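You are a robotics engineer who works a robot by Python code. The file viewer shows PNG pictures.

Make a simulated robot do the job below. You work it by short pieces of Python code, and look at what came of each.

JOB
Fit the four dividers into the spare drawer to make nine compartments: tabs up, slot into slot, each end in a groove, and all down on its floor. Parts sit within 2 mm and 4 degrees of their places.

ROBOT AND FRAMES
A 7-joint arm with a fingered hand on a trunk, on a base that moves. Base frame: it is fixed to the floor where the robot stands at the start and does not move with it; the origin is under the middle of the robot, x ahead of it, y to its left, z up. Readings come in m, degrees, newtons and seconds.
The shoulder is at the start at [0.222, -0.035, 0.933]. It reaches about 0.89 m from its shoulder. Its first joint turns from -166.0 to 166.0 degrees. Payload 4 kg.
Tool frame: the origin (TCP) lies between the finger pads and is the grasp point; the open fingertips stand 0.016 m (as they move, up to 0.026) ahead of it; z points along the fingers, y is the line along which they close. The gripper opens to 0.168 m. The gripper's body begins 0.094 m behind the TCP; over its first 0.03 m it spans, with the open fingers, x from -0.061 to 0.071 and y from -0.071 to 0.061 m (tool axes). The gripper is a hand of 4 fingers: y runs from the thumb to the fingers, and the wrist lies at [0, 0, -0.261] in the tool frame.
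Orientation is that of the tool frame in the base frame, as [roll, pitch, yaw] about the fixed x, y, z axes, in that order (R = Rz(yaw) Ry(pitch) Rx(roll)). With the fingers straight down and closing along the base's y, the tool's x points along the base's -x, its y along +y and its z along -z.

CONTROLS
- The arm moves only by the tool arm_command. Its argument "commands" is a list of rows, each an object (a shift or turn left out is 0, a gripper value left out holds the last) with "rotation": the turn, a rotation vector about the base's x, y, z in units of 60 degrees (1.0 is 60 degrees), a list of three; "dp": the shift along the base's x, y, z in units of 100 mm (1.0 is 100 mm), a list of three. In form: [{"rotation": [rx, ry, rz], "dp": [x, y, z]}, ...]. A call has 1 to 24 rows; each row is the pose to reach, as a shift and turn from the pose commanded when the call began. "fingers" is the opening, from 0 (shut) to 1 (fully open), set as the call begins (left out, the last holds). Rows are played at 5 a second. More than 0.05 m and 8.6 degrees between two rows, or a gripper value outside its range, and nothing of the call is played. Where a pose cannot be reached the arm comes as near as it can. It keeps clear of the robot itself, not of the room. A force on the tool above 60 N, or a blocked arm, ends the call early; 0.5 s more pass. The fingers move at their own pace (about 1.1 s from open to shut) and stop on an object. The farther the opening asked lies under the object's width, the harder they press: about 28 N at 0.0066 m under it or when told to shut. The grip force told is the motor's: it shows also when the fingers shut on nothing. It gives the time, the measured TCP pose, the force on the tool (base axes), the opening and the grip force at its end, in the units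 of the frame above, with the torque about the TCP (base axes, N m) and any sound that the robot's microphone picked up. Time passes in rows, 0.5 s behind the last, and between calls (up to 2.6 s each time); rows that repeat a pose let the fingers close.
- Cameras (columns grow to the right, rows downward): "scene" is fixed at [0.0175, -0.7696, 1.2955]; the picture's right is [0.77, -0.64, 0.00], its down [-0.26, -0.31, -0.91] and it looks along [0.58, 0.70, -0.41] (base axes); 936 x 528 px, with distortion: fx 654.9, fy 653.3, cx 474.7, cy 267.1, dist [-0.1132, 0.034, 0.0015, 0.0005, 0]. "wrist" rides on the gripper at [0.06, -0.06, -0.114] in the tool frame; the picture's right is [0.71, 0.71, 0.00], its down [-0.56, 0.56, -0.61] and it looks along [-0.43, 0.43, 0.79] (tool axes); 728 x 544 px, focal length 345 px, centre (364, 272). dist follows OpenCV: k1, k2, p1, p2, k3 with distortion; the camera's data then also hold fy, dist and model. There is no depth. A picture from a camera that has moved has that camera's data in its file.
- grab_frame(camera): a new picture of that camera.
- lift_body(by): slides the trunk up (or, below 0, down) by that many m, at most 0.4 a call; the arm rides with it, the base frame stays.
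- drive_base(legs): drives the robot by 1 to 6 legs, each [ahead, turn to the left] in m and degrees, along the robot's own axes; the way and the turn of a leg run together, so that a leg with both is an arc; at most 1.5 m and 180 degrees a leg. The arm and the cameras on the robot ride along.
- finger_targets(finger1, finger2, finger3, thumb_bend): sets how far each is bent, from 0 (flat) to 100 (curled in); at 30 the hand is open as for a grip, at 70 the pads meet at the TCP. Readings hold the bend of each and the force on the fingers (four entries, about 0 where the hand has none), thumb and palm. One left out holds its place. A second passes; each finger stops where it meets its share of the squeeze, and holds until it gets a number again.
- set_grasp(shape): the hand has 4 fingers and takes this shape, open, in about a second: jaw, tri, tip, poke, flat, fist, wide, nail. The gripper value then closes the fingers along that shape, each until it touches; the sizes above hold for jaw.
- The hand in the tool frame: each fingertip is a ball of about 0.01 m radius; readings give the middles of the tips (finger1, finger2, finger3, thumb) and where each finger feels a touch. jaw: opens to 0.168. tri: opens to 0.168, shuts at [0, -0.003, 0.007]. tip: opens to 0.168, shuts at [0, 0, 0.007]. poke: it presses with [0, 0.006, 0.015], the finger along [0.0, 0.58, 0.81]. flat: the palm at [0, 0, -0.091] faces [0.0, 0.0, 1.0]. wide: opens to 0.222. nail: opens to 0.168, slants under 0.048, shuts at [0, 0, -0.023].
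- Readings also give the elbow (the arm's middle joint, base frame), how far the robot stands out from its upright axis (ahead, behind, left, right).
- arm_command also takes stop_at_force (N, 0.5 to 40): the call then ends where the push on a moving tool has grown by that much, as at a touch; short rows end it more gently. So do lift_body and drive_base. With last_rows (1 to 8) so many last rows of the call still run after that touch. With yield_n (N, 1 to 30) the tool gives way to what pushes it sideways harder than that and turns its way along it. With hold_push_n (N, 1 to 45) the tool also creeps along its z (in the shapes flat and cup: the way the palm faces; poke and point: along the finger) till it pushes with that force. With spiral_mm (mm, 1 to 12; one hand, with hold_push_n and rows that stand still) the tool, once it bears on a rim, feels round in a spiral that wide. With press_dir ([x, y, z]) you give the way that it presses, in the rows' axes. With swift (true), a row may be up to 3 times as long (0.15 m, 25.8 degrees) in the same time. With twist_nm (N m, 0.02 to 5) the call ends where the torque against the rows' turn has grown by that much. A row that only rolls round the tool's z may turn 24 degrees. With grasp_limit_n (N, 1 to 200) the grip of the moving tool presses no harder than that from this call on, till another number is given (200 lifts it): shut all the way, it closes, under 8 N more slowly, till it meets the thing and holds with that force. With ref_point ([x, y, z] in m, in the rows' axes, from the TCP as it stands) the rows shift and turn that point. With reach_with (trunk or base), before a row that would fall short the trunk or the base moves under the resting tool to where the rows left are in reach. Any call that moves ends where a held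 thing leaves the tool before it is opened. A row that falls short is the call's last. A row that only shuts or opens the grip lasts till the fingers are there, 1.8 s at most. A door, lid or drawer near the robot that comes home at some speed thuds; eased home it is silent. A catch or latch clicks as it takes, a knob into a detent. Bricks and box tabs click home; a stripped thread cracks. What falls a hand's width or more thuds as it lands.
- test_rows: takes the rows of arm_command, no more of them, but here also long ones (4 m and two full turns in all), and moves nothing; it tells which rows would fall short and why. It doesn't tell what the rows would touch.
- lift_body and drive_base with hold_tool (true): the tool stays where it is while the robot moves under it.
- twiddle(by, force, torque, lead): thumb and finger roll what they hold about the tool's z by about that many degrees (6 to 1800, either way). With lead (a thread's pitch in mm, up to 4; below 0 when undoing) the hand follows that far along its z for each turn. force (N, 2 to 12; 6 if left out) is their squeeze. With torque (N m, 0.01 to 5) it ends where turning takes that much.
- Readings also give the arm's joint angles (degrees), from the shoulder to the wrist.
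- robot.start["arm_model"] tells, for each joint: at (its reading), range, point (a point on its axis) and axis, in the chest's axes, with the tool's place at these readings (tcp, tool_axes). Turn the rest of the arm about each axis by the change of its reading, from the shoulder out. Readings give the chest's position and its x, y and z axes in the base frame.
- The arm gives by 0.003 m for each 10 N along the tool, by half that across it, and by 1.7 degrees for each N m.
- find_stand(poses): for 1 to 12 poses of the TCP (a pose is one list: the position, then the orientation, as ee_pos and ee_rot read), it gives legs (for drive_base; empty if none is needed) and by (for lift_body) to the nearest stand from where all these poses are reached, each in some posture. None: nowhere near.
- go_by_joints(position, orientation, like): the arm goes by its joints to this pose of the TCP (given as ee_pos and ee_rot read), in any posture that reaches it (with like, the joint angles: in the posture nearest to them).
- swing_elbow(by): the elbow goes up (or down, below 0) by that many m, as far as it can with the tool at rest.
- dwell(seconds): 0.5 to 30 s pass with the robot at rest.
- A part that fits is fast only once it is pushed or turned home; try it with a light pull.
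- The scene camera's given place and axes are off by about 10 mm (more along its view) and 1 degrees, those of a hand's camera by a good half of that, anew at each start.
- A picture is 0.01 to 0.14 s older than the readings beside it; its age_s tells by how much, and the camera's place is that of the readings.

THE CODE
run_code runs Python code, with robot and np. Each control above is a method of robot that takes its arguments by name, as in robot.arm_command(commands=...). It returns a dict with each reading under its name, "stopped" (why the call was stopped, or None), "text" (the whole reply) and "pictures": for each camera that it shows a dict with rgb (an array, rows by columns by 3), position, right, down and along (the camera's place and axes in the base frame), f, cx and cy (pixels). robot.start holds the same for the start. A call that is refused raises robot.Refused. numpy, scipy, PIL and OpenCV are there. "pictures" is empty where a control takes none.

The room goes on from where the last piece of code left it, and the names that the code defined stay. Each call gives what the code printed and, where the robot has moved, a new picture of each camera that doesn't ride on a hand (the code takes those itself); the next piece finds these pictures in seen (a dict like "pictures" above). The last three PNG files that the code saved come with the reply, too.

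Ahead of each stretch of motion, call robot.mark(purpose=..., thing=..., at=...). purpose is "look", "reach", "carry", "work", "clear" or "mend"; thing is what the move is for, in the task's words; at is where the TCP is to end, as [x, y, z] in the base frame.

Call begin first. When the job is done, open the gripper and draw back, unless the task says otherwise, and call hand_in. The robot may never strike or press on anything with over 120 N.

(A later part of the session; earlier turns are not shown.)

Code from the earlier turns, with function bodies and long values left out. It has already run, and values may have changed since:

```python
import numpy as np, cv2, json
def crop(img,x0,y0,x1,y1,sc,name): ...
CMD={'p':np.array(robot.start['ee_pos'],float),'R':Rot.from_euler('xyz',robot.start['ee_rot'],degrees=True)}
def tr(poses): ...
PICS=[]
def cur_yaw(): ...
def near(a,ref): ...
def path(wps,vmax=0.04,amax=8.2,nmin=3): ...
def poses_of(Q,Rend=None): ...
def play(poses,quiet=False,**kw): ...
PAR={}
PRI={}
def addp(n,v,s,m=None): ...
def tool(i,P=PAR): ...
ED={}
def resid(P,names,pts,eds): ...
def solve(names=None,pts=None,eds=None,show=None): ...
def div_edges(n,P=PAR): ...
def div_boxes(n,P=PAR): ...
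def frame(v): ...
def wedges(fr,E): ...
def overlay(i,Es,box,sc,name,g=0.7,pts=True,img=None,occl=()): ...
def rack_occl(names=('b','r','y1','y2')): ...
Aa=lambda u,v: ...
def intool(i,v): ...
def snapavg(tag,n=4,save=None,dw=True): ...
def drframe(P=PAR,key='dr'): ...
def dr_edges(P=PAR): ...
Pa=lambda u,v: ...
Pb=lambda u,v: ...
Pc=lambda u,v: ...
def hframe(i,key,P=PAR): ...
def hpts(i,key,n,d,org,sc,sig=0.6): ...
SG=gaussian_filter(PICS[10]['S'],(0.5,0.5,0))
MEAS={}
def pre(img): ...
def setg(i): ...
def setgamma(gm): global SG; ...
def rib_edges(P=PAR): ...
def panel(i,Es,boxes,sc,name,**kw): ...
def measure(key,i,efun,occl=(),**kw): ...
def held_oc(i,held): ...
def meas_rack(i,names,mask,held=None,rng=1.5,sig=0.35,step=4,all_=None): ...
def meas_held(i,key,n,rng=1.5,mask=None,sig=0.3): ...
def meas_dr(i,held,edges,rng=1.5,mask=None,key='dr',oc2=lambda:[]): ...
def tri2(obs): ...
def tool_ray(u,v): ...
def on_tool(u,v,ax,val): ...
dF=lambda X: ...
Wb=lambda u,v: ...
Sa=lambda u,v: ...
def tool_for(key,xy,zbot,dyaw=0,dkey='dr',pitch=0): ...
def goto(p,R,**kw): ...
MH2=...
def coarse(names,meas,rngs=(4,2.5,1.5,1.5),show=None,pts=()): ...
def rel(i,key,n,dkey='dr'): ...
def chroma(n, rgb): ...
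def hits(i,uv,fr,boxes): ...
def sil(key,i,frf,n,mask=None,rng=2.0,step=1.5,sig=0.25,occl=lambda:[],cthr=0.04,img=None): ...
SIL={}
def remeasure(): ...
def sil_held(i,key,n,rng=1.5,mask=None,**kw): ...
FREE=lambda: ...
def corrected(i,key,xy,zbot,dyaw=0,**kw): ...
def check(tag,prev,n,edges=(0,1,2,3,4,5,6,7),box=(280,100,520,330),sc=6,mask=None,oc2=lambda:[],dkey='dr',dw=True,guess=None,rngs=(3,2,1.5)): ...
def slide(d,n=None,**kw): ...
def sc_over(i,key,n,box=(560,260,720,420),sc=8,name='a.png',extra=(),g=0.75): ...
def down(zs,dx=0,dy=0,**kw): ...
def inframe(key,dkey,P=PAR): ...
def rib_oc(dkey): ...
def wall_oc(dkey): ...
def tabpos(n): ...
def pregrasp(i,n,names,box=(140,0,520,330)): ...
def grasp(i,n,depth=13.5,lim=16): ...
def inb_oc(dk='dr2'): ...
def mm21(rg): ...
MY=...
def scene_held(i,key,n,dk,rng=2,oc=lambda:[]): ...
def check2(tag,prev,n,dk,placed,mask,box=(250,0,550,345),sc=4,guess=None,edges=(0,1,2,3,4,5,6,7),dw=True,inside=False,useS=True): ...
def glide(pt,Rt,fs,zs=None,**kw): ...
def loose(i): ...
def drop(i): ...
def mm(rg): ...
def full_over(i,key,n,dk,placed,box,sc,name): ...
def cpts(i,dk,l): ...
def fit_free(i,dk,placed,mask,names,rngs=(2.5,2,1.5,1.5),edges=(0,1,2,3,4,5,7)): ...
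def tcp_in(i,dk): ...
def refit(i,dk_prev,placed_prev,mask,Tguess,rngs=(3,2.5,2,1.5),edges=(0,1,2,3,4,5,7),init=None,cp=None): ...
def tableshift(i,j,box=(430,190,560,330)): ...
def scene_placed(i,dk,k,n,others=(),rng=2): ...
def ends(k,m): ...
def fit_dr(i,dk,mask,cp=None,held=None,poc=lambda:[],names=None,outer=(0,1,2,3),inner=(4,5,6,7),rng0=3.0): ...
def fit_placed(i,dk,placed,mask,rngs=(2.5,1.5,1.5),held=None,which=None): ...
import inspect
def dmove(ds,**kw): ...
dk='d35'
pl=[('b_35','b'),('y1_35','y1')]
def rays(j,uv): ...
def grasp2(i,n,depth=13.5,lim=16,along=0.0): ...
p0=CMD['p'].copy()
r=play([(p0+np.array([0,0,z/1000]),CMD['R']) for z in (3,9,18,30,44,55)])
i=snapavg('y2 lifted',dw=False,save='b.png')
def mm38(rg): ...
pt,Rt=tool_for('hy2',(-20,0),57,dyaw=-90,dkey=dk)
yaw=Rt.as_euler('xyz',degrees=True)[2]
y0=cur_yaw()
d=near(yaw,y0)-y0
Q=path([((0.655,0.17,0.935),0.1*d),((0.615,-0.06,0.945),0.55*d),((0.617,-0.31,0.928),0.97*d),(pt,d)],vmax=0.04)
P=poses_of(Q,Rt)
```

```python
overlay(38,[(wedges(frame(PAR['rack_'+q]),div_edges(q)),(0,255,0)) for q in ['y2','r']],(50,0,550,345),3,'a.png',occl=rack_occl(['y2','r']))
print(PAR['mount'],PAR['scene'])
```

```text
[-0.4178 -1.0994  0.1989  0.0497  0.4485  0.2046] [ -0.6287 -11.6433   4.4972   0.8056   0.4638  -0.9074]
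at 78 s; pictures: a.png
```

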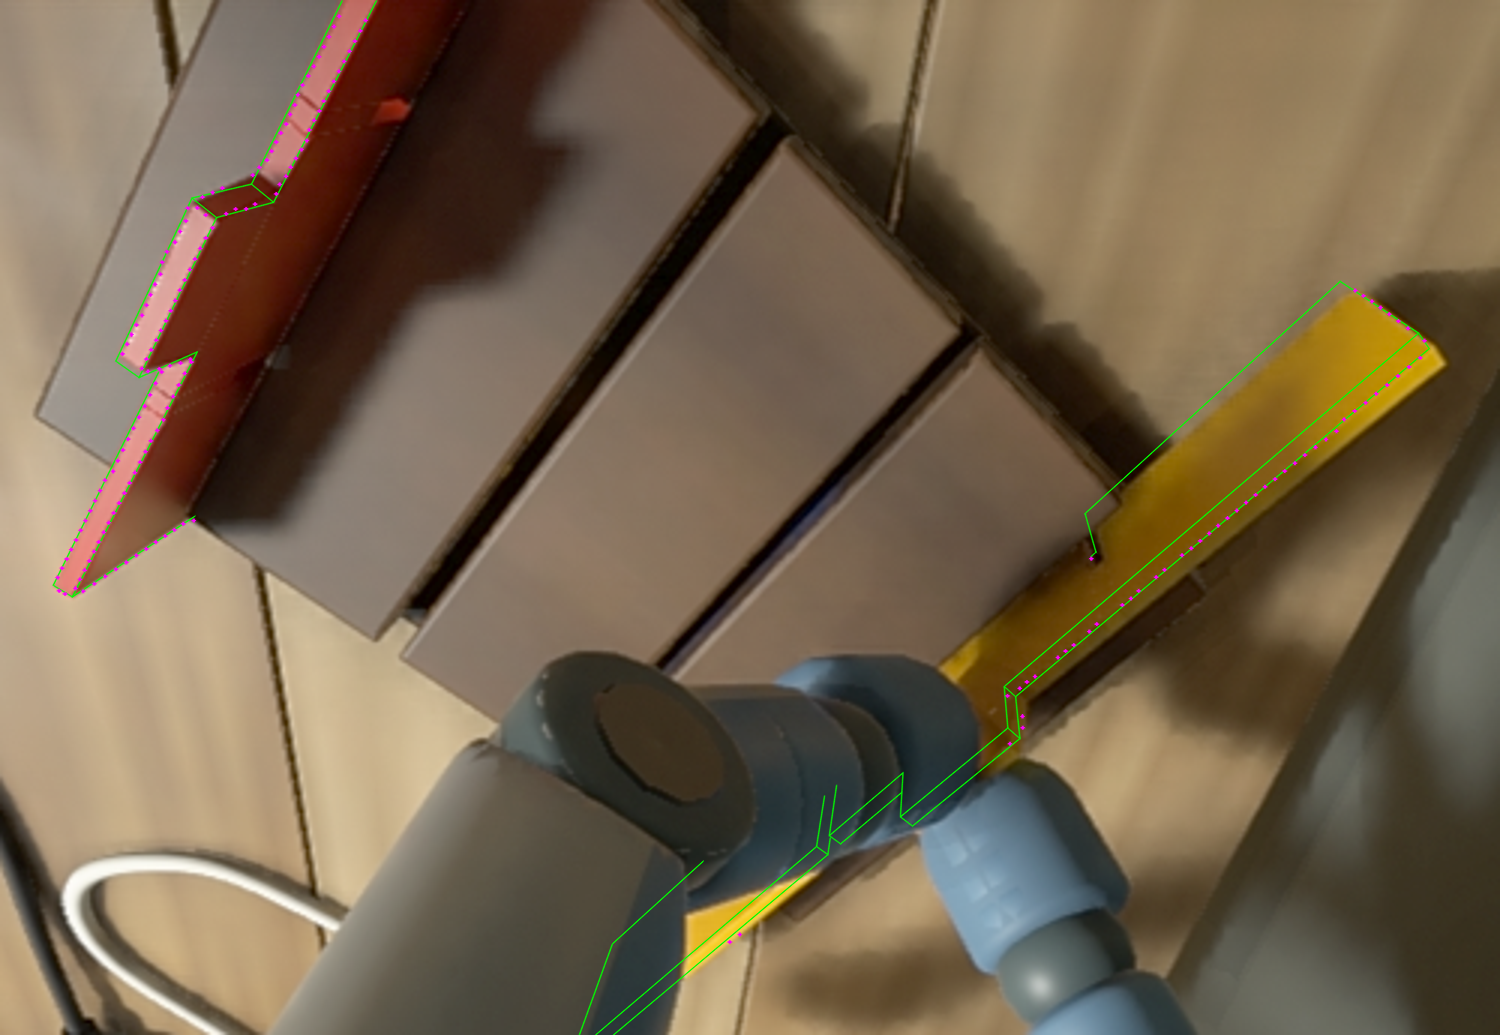

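```python
ED.pop(('rack','y2',38),None)
PAR['T38']=PAR['T37'].copy(); PRI['T38']=(PAR['T37'].copy(),np.array([1.5,1.5,1.5,.08,.08,.08]))
def mm38(rg):
    meas_rack(38,['r'],MY|MH2,rng=rg,all_=['r','y2']); return [('rack','r',38)]
coarse(['T38'],mm38,(3,2,1.5,1.5)); print(intool(38,PAR['rack_y2']))
for zprior in [(-13.5,3),(-13.5,0.05),(-12.5,0.05)]:
  for j in (38,39):
    addp('tmp',[10.15,0.6,zprior[0],-0.56,0.5,-0.4],[2,2,zprior[1],2,1,1])
    def mm(rg):
        meas_held(j,'tmp','y1',rng=rg,mask=MY|MH2); 
        if j==38:
            measure(('tmp',j),j,lambda P: wedges(hframe(j,'tmp',P),div_edges('y1',P)),lambda: held_oc(j,('tmp','y1'))+rack_occl(['r']),mask=MY|MH2,rng=rg,sig=0.3,step=2,thr=5)
        return [('tmp',j)]
    coarse(['tmp'],mm,(2,1.5,1.2))
    if zprior[1]==3 and j==39: overlay(j,[(wedges(hframe(j,'tmp'),div_edges('y1')),(255,0,0))],(260,80,545,340),5,'a.png',g=0.8)
    ED.pop(('tmp',j),None)
```

```text
chi2/n 2.16 n 103 it 5
chi2/n 2.14 n 147 it 5
chi2/n 2.08 n 147 it 4
chi2/n 2.08 n 145 it 0
T38 [-0.85  0.69  0.66  0.04  0.02 -0.15] +- [0.17 0.13 0.29 0.07 0.07 0.03]
(array([-10.4825,   0.1741,  14.6757]), array([179.584 ,   0.3812,  -0.3066]))
chi2/n 0.44 n 279 it 4
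chi2/n 0.49 n 284 it 3
chi2/n 0.44 n 281 it 1
tmp [ 10.27   1.15 -13.7   -0.55   1.44   0.16] +- [0.04 0.1  0.2  0.05 0.15 0.08]
chi2/n 0.93 n 323 it 7
chi2/n 0.48 n 323 it 3
chi2/n 0.37 n 322 it 2
tmp [ 10.15   1.43 -13.97  -0.66   1.27  -0.02] +- [0.04 0.07 0.15 0.04 0.12 0.06]
chi2/n 0.44 n 279 it 3
chi2/n 0.48 n 284 it 2
chi2/n 0.44 n 282 it 1
tmp [ 10.25   1.05 -13.51  -0.54   1.33   0.1 ] +- [0.03 0.03 0.05 0.05 0.08 0.05]
chi2/n 0.93 n 323 it 6
chi2/n 0.50 n 324 it 3
chi2/n 0.42 n 321 it 3
tmp [ 10.1    1.23 -13.54  -0.6    1.06  -0.11] +- [0.03 0.03 0.05 0.04 0.09 0.05]
chi2/n 0.74 n 287 it 3
chi2/n 0.56 n 281 it 2
chi2/n 0.51 n 279 it 1
tmp [ 10.16   0.58 -12.54  -0.5    0.8   -0.16] +- [0.03 0.04 0.05 0.05 0.08 0.05]
chi2/n 0.68 n 326 it 2
chi2/n 0.62 n 324 it 2
chi2/n 0.56 n 321 it 2
tmp [ 10.21   0.74 -12.55  -0.41   1.03  -0.14] +- [0.03 0.03 0.05 0.04 0.08 0.05]
at 78 s; pictures: a.png
```

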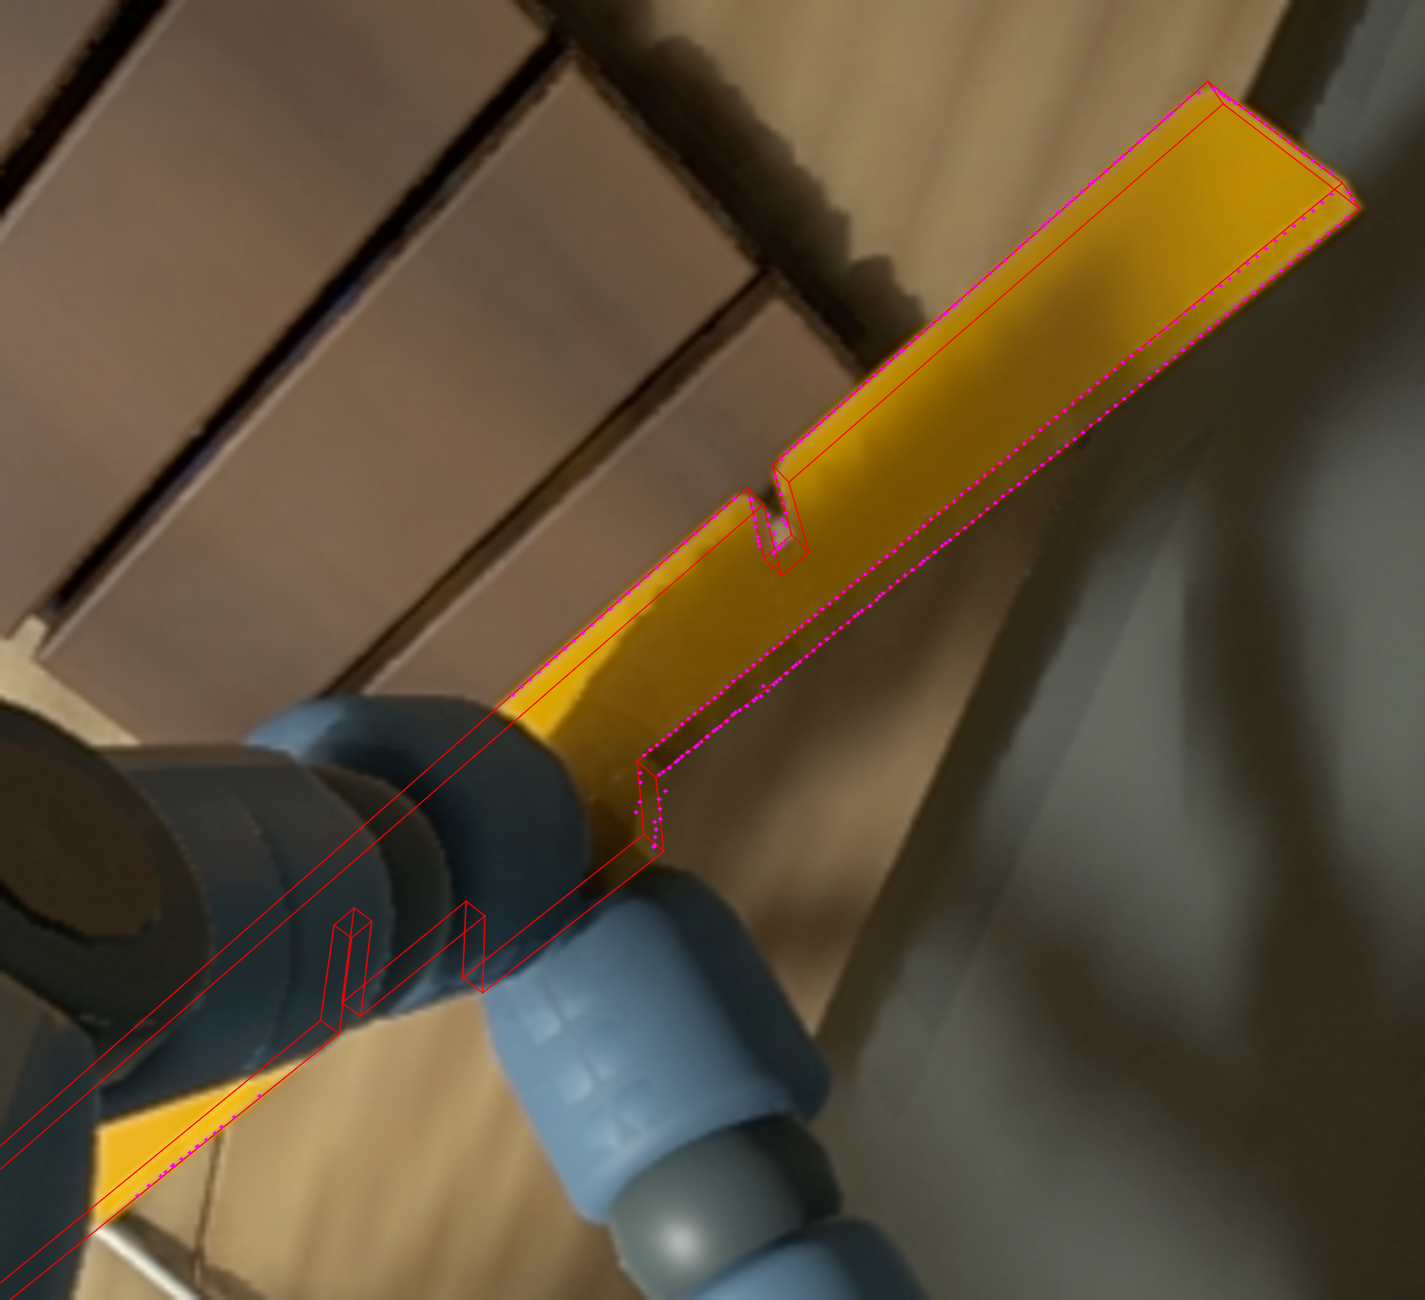

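```python
addp('hy2',[10.2,1.0,-13.2,-0.55,0.95,-0.12],[1,1,0.6,1,0.5,0.5])
pt,Rt=tool_for('hy2',(-20,0),55,dyaw=-90,dkey=dk); print(pt,Rt.as_euler('xyz',degrees=True))
yaw=Rt.as_euler('xyz',degrees=True)[2]
y0=cur_yaw(); d=near(yaw,y0)-y0
Q=path([((0.655,0.17,0.935),0.1*d),((0.615,-0.06,0.945),0.55*d),((0.617,-0.31,0.928),0.97*d),(pt,d)],vmax=0.04)
P=poses_of(Q,Rt)
robot.mark(purpose='carry',thing='second long divider',at=[float(x) for x in pt])
r=play(P); print(r['fingertips'],r.get('touch'))
i=snapavg('V y2',dw=True,save='a.png'); setg(i)
crop(np.round(PICS[i]['S']).astype(np.uint8),540,290,760,460,6,'b.png')
```

```text
[ 0.6179 -0.3863  0.9001] [179.4519   0.9511  96.0275]
{'stopped': None, 'time_s': 82.7, 'ee_pos': [0.6189, -0.3887, 0.8989], 'ee_rot': [179.6, 1.2, 95.9], 'contact_force': [-0.2, -0.1, 0.4], 'moment': [0.05, 0.02, 0.0], 'finger_gap': 0.0, 'finger_force': 16.1, 'bend': [27.0, 71.0, 27.0, 71.0], 'finger forces': [0.1, 13.8, 0.0, 0.1, 13.8, 0.0], 'joint angles': [69.5, -87.3, 47.1, 64.3, 2.6, 67.7, -25.2], 'chest position': [0.1335, -0.0414, 1.0791]}
EXTRA ['touch: [-, [-0.0001, 0.0015, 0.0059], -, [0.0002, -0.001, 0.0061]]', "joints allow a turn about the tool's z of: [270.0, -140.0]"]
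[[0.0987, -0.0003, 0.005], [-0.0002, 0.0078, 0.0057], [-0.0978, -0.0002, 0.005], [-0.0005, -0.007, 0.0063]] [None, [-0.0001, 0.0015, 0.0059], None, [0.0002, -0.001, 0.0061]]
{'ee_pos': [0.6184, -0.3883, 0.8987], 'ee_rot': [179.6, 1.3, 95.9], 'mean force': [-0.22, -0.26, -0.37], 'bend': [27.0, 71.0, 27.0, 71.0], 'finger forces': [0.1, 13.8, 0.1, 0.1, 13.8, 0.1]}
pic 40 V y2
at 83 s; pictures: scene, a.png, b.png
```

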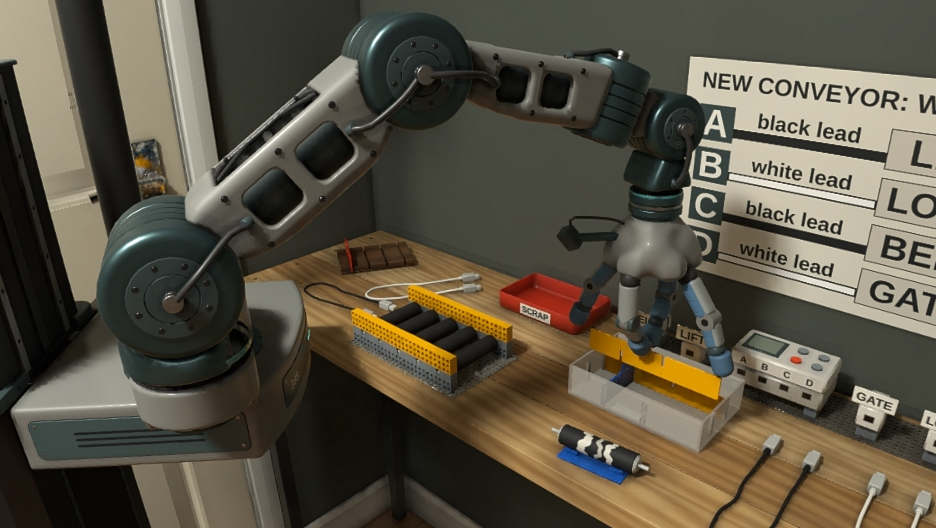

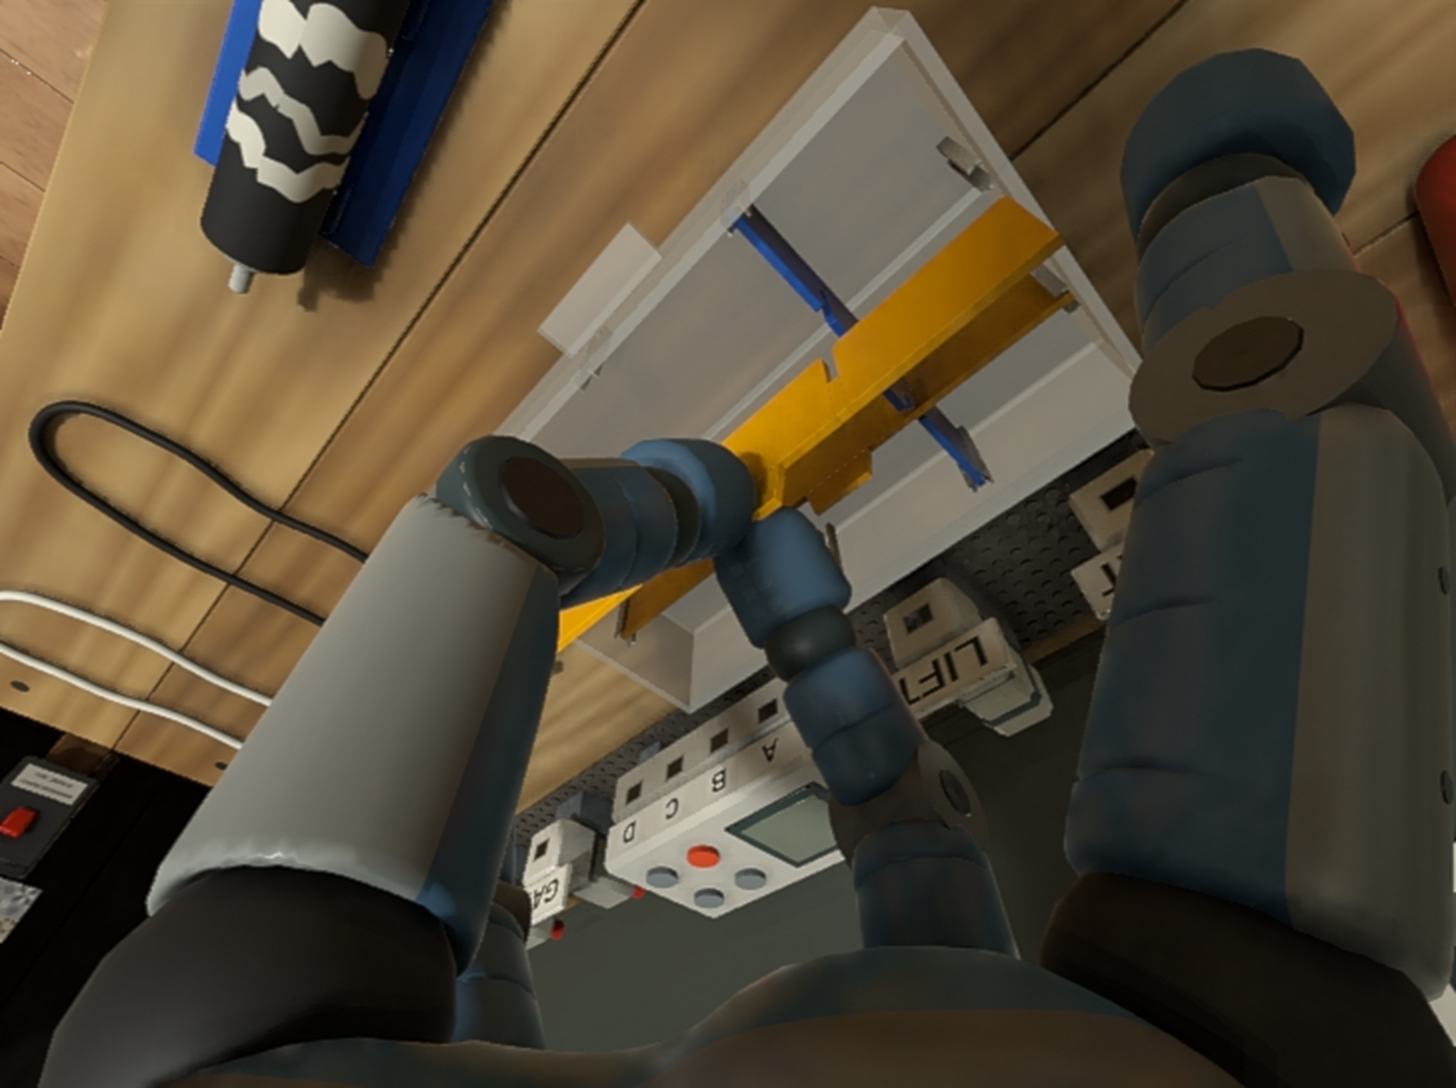

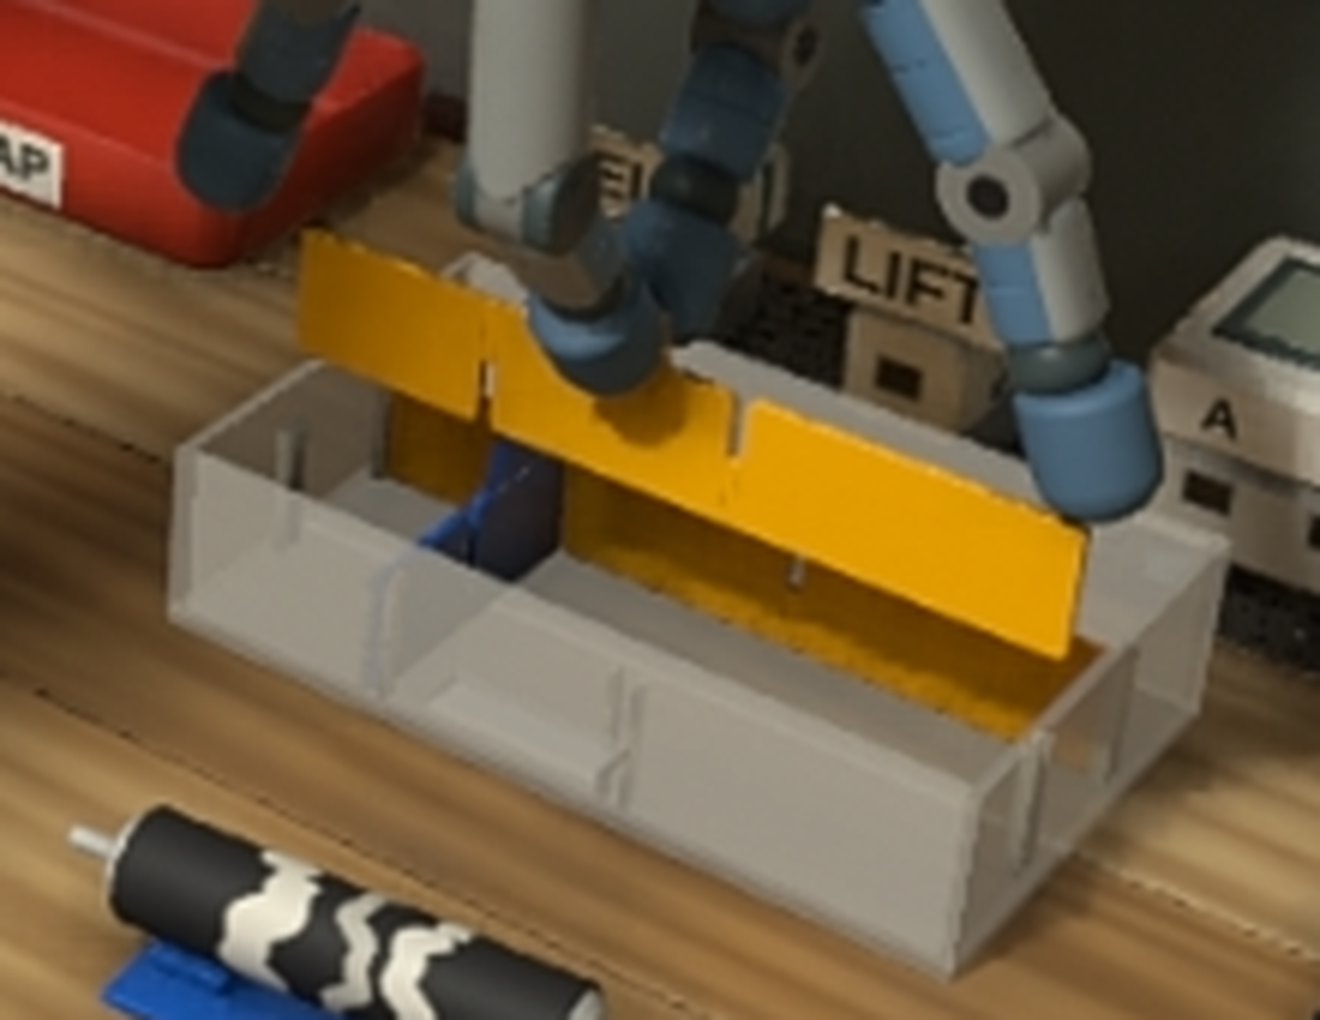

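```python
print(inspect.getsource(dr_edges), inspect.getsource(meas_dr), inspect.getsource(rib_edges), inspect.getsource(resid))
SG0=SG
Sref=np.mean([PICS[j]['S'] for j in (37,38,39)],0)
SG=pre(Sref)
scene_old=PAR['scene'].copy()
PRI['scene']=(scene_old.copy(),np.array([3,3,3,.15,.15,.15]))
addp('y1_35',[20,0.2,33.0,0,0,-90],[.3,.4,.15,.5,.1,.15])
poc=lambda skip=None: [(inframe(k,dk),div_boxes(m)) for k,m in pl if k!=skip]
def mS(rg):
    measure(('dr','S'),'S',lambda P: wedges(drframe(P,dk),dr_edges(P)),poc(),rng=rg,thr=6,sig=0.4,step=2,sel=np.isin(np.arange(16),SEL))
    sil(('y1','S'),'S',lambda P: inframe('y1_35',dk,P),'y1',rng=rg,sig=0.3,occl=lambda: wall_oc(dk)+poc('y1_35'),step=1.0)
    return [('dr','S'),('y1','S')]
SEL=range(16)
overlay('S',[(wedges(drframe(PAR,dk),dr_edges()),(0,255,0))],(560,320,760,460),7,'a.png',img=np.round(Sref).astype(np.uint8),pts=False)
print(np.round(np.array(dr_edges()),1).reshape(16,6))
```

```text
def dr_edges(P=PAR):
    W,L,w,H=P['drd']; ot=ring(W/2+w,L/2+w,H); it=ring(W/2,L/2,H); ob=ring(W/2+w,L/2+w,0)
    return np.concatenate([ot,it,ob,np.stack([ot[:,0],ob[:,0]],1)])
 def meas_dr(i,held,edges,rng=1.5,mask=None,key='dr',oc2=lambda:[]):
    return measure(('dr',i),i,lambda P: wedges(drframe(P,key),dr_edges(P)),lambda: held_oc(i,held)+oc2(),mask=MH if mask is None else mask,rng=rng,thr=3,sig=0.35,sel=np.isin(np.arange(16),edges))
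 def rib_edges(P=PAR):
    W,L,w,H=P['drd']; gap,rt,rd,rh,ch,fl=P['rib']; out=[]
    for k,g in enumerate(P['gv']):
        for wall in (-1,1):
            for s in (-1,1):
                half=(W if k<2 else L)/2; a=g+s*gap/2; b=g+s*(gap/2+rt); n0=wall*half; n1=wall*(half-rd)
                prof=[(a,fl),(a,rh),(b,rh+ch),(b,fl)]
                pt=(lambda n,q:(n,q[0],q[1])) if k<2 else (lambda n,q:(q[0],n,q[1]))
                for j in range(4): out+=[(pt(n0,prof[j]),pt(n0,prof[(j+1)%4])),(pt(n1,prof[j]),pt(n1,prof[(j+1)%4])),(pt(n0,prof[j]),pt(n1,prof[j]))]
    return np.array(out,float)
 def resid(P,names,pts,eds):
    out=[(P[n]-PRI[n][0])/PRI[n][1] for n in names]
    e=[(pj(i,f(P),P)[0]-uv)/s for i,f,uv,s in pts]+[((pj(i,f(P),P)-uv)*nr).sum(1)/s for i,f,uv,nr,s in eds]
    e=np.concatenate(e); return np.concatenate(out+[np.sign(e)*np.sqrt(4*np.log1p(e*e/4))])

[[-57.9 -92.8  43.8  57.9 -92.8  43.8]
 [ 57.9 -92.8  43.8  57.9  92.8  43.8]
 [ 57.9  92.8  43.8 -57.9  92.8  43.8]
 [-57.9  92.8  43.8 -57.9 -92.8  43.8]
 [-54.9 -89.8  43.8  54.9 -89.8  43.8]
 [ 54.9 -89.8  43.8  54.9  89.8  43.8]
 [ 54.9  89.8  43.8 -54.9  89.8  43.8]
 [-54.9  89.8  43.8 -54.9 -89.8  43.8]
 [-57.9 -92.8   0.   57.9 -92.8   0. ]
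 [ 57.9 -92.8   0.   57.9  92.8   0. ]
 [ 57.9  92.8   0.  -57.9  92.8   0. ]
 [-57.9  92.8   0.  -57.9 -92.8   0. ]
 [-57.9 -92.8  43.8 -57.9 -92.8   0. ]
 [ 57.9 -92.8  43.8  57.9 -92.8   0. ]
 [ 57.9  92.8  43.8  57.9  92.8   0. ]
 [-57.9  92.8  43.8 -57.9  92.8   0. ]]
at 83 s; pictures: a.png
```

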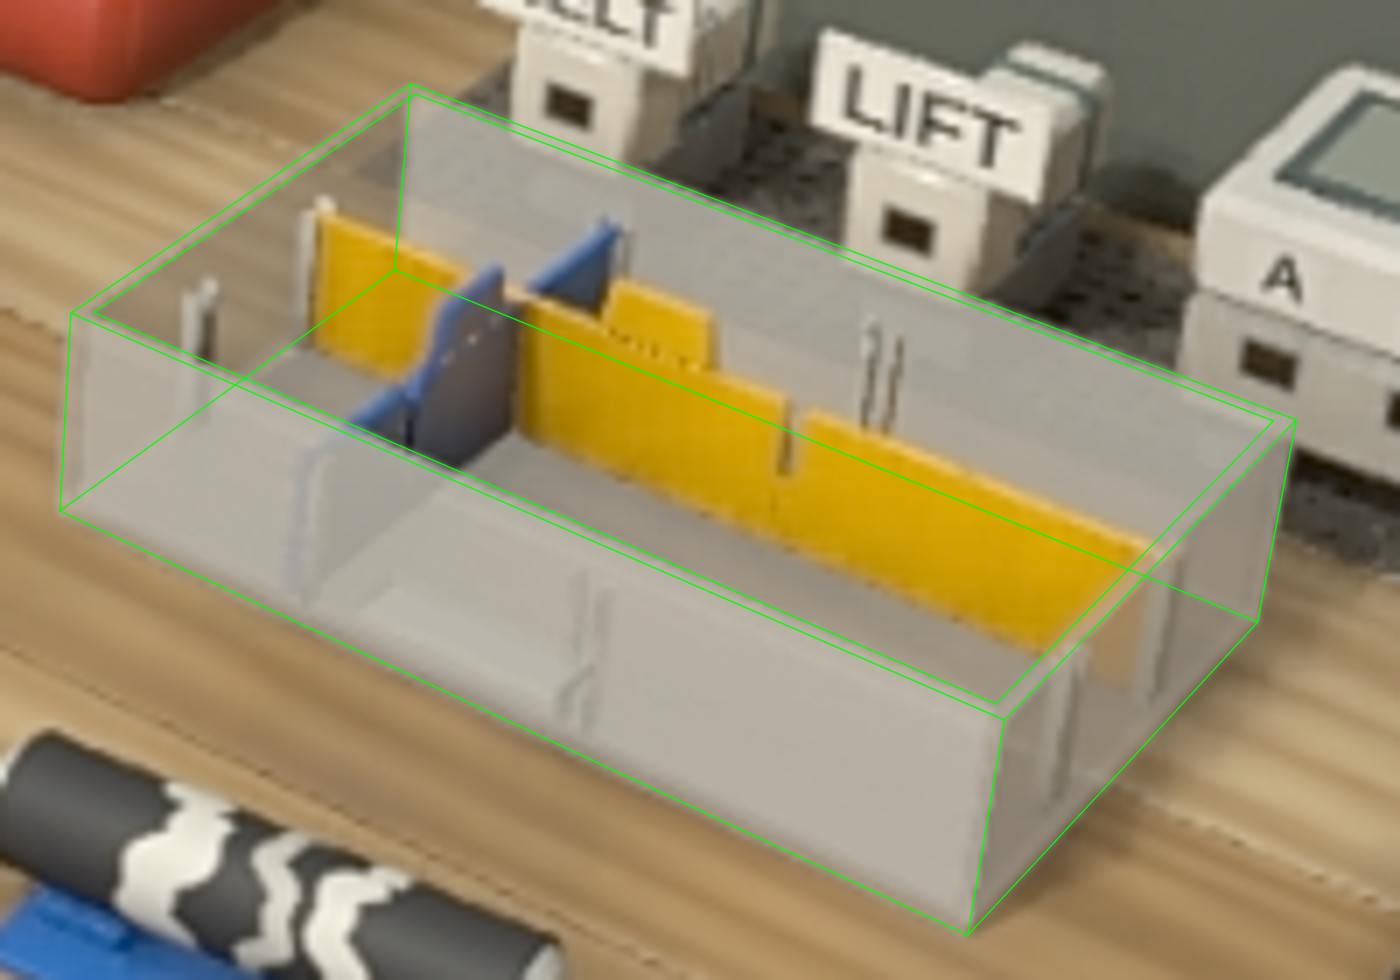

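```python
SEL=[1,2,8,11,13,15]
def mS(rg):
    measure(('dr','S'),'S',lambda P: wedges(drframe(P,dk),dr_edges(P)),[],rng=rg,thr=5,sig=0.4,step=2,sel=np.isin(np.arange(16),SEL))
    sil(('y1','S'),'S',lambda P: inframe('y1_35',dk,P),'y1',rng=rg,sig=0.3,occl=lambda: wall_oc(dk)+poc('y1_35'),step=1.0)
    return [('dr','S'),('y1','S')]
coarse(['scene','y1_35'],mS,(2,1.5,1.2,1.2))
overlay('S',[(wedges(drframe(PAR,dk),dr_edges()),(0,255,0)),(wedges(inframe('y1_35',dk),div_edges('y1')),(255,0,0)),(wedges(inframe('b_35',dk),div_edges('b')),(0,255,255))],(560,320,760,460),7,'b.png',img=np.round(Sref).astype(np.uint8),pts=True)
for k in [('dr','S'),('y1','S')]: ED.pop(k,None); MEAS.pop(k,None); SIL.pop(k,None)
i=40; addp('h40',PAR['hy2'],[1,1,0.6,1,0.5,0.5])
PAR['T40']=np.zeros(6)
full_over(i,'h40','y1',dk,pl,(240,0,590,370),4,'a.png')
```

```text
chi2/n 1.20 n 347 it 6
chi2/n 1.13 n 346 it 7
chi2/n 1.07 n 344 it 4
chi2/n 1.03 n 343 it 3
scene [  3.23 -15.09   6.22   0.92   0.69  -0.72] +- [0.82 1.16 1.08 0.06 0.07 0.07]
y1_35 [ 18.67  -1.61  32.32   1.46   0.01 -89.95] +- [0.19 0.18 0.12 0.28 0.08 0.11]
at 83 s; pictures: b.png, a.png
```

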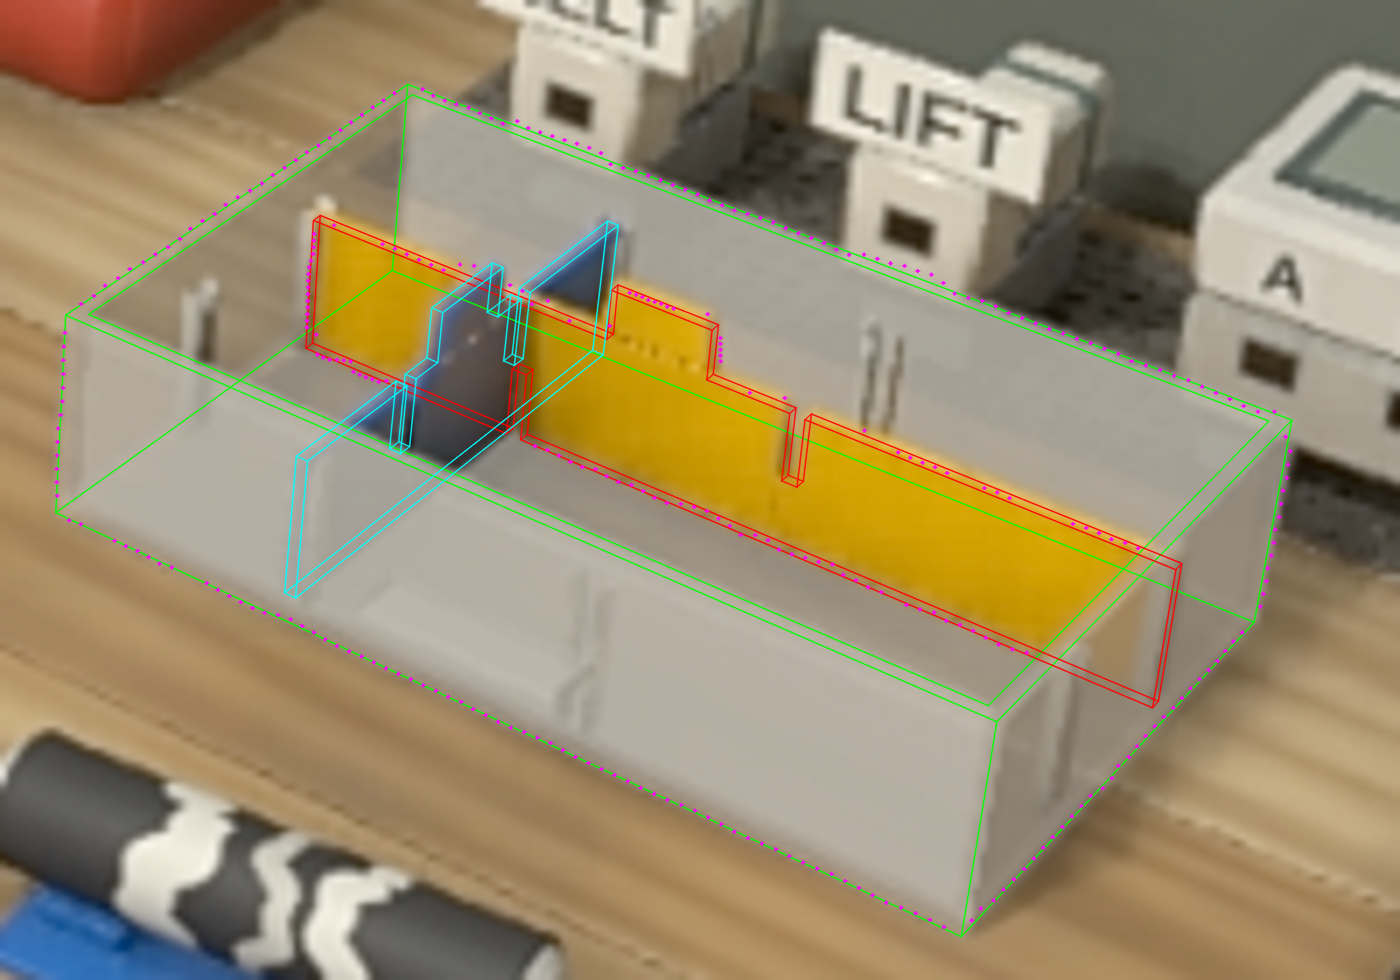

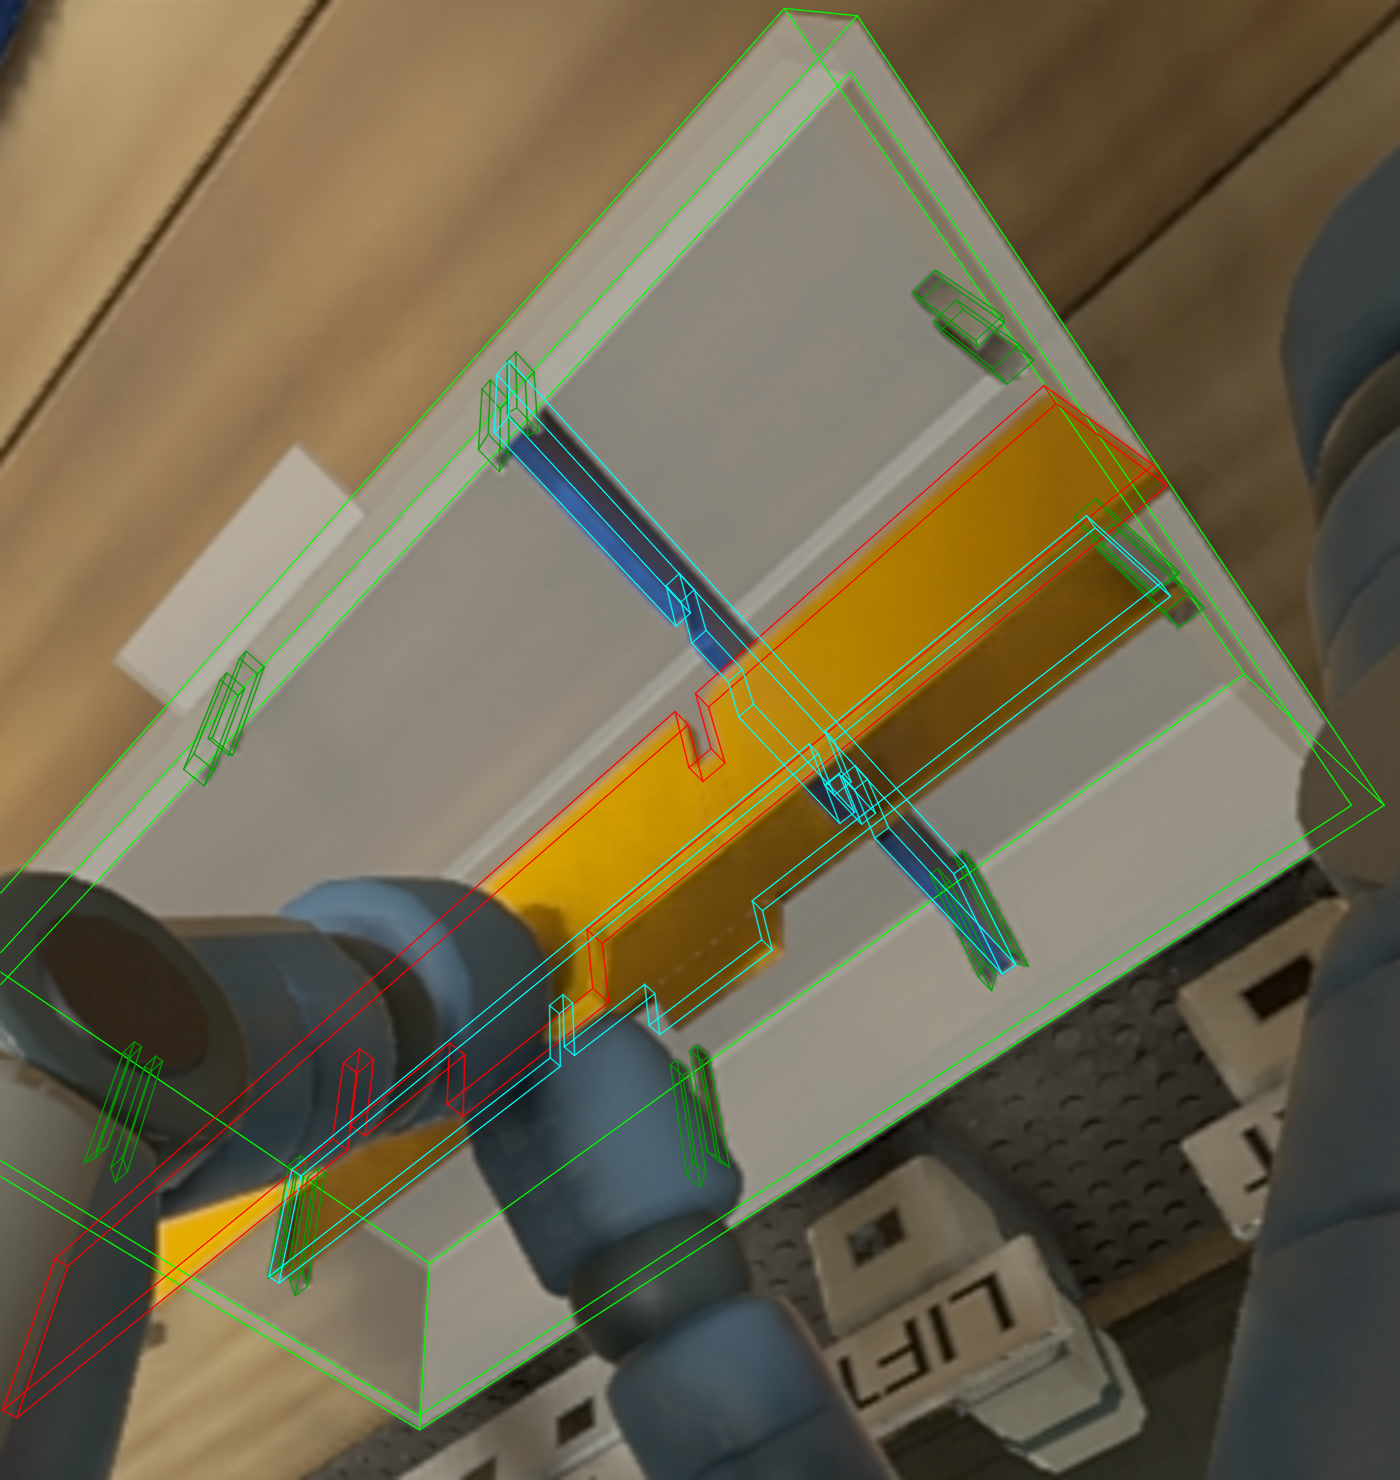

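```python
PAR['y1_35']=np.array([20,0.3,33.0,0,0,-90.]); PRI['y1_35']=(PAR['y1_35'].copy(),np.array([.3,.4,.15,.5,.1,.15]))
PRI['scene']=(PAR['scene'].copy(),np.array([1.5,1.5,1.5,.02,.02,.02]))
def mS2(rg):
    sil(('y1','S'),'S',lambda P: inframe('y1_35',dk,P),'y1',rng=rg,sig=0.3,occl=lambda: wall_oc(dk)+poc('y1_35'),step=1.0); return [('y1','S')]
coarse(['scene'],mS2,(2,1.5,1.2)); ED.pop(('y1','S')); SIL.pop(('y1','S'))
def check3(i,key,n,mask,edges=(0,1,2,3,4,5,6,7),rngs=(2,1.5,1.2),useS=True,box=(240,0,590,370),sc=4,sbox=(560,300,760,450),inside=False):
    poc=lambda skip=None: [(inframe(k,dk),div_boxes(m)) for k,m in pl if k!=skip]
    def m2_(rg):
        measure((key,i),i,lambda P: wedges(hframe(i,key,P),div_edges(n,P)),lambda: held_oc(i,(key,n))+poc()+rib_oc(dk)+wall_oc(dk),mask=mask,rng=rg,sig=0.3,step=2,thr=5); return [(key,i)]
    def m1_(rg):
        meas_dr(i,(key,n),list(edges),rng=rg,mask=mask,key=dk,oc2=poc)
        for k,m in pl: sil((k,i),i,lambda P,k=k: inframe(k,dk,P),m,mask=mask,rng=rg,occl=lambda k=k: rib_oc(dk)+wall_oc(dk)+held_oc(i,(key,n))+poc(k))
        return [('dr',i)]+[(k,i) for k,m in pl]
    coarse([key],m2_,rngs); coarse([f'T{i}'],m1_,rngs); print('wrist only'); rel(i,key,n,dk)
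    if useS:
        for rg in (2,1.3):
            k=scene_held(i,key,n,dk,rng=rg,oc=poc); solve(names=[key],pts=[],eds=[ED[q] for q in (k,(key,i)) if q in ED],show=[] if rg==2 else None)
        print('with scene'); rel(i,key,n,dk)
        overlay('S',[(wedges(hframe(i,key),div_edges(n)),(255,0,0))]+[(wedges(inframe(q,dk),div_edges(m)),(0,255,255)) for q,m in pl],sbox,7,'b.png',img=np.round(PICS[i]['S']).astype(np.uint8),g=0.8); ED.pop(k,None)
    print('TCP',tcp_in(i,dk))
    full_over(i,key,n,dk,pl,box,sc,'a.png')
check3(40,'h40','y1',MY)
```

```text
chi2/n 1.85 n 122 it 6
chi2/n 2.07 n 121 it 6
chi2/n 1.99 n 125 it 4
scene [  1.84 -14.74   8.7    0.92   0.7   -0.72] +- [0.92 0.71 0.73 0.02 0.02 0.02]
chi2/n 0.84 n 359 it 4
chi2/n 0.73 n 360 it 2
chi2/n 0.70 n 356 it 2
h40 [ 10.15   1.62 -14.23  -0.13   1.97   0.19] +- [0.03 0.07 0.14 0.04 0.11 0.06]
chi2/n 0.84 n 584 it 3
chi2/n 0.53 n 564 it 2
chi2/n 0.44 n 554 it 2
T40 [-0.59  0.32  0.36 -0.06 -0.27  0.02] +- [0.03 0.03 0.06 0.02 0.04 0.01]
wrist only
 bottom ends [-20.2749  88.1269  54.2887] [-19.5867 -90.4646  52.5155]  top mid [-20.2161  -1.4669  83.3082]  rot [  0.5488   0.5689 -89.7792]
chi2/n 1.21 n 396 it 4
chi2/n 1.06 n 387 it 2
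h40 [ 10.13   1.48 -13.95  -0.08   1.92   0.17] +- [0.04 0.07 0.14 0.04 0.11 0.06]
with scene
 bottom ends [-20.3513  88.1368  54.4962] [-19.7325 -90.4563  52.8573]  top mid [-20.3546  -1.4352  83.5829]  rot [  0.6008   0.5257 -89.8015]
TCP [-22.0024   9.0282  97.2674]
at 83 s; pictures: b.png, a.png
```

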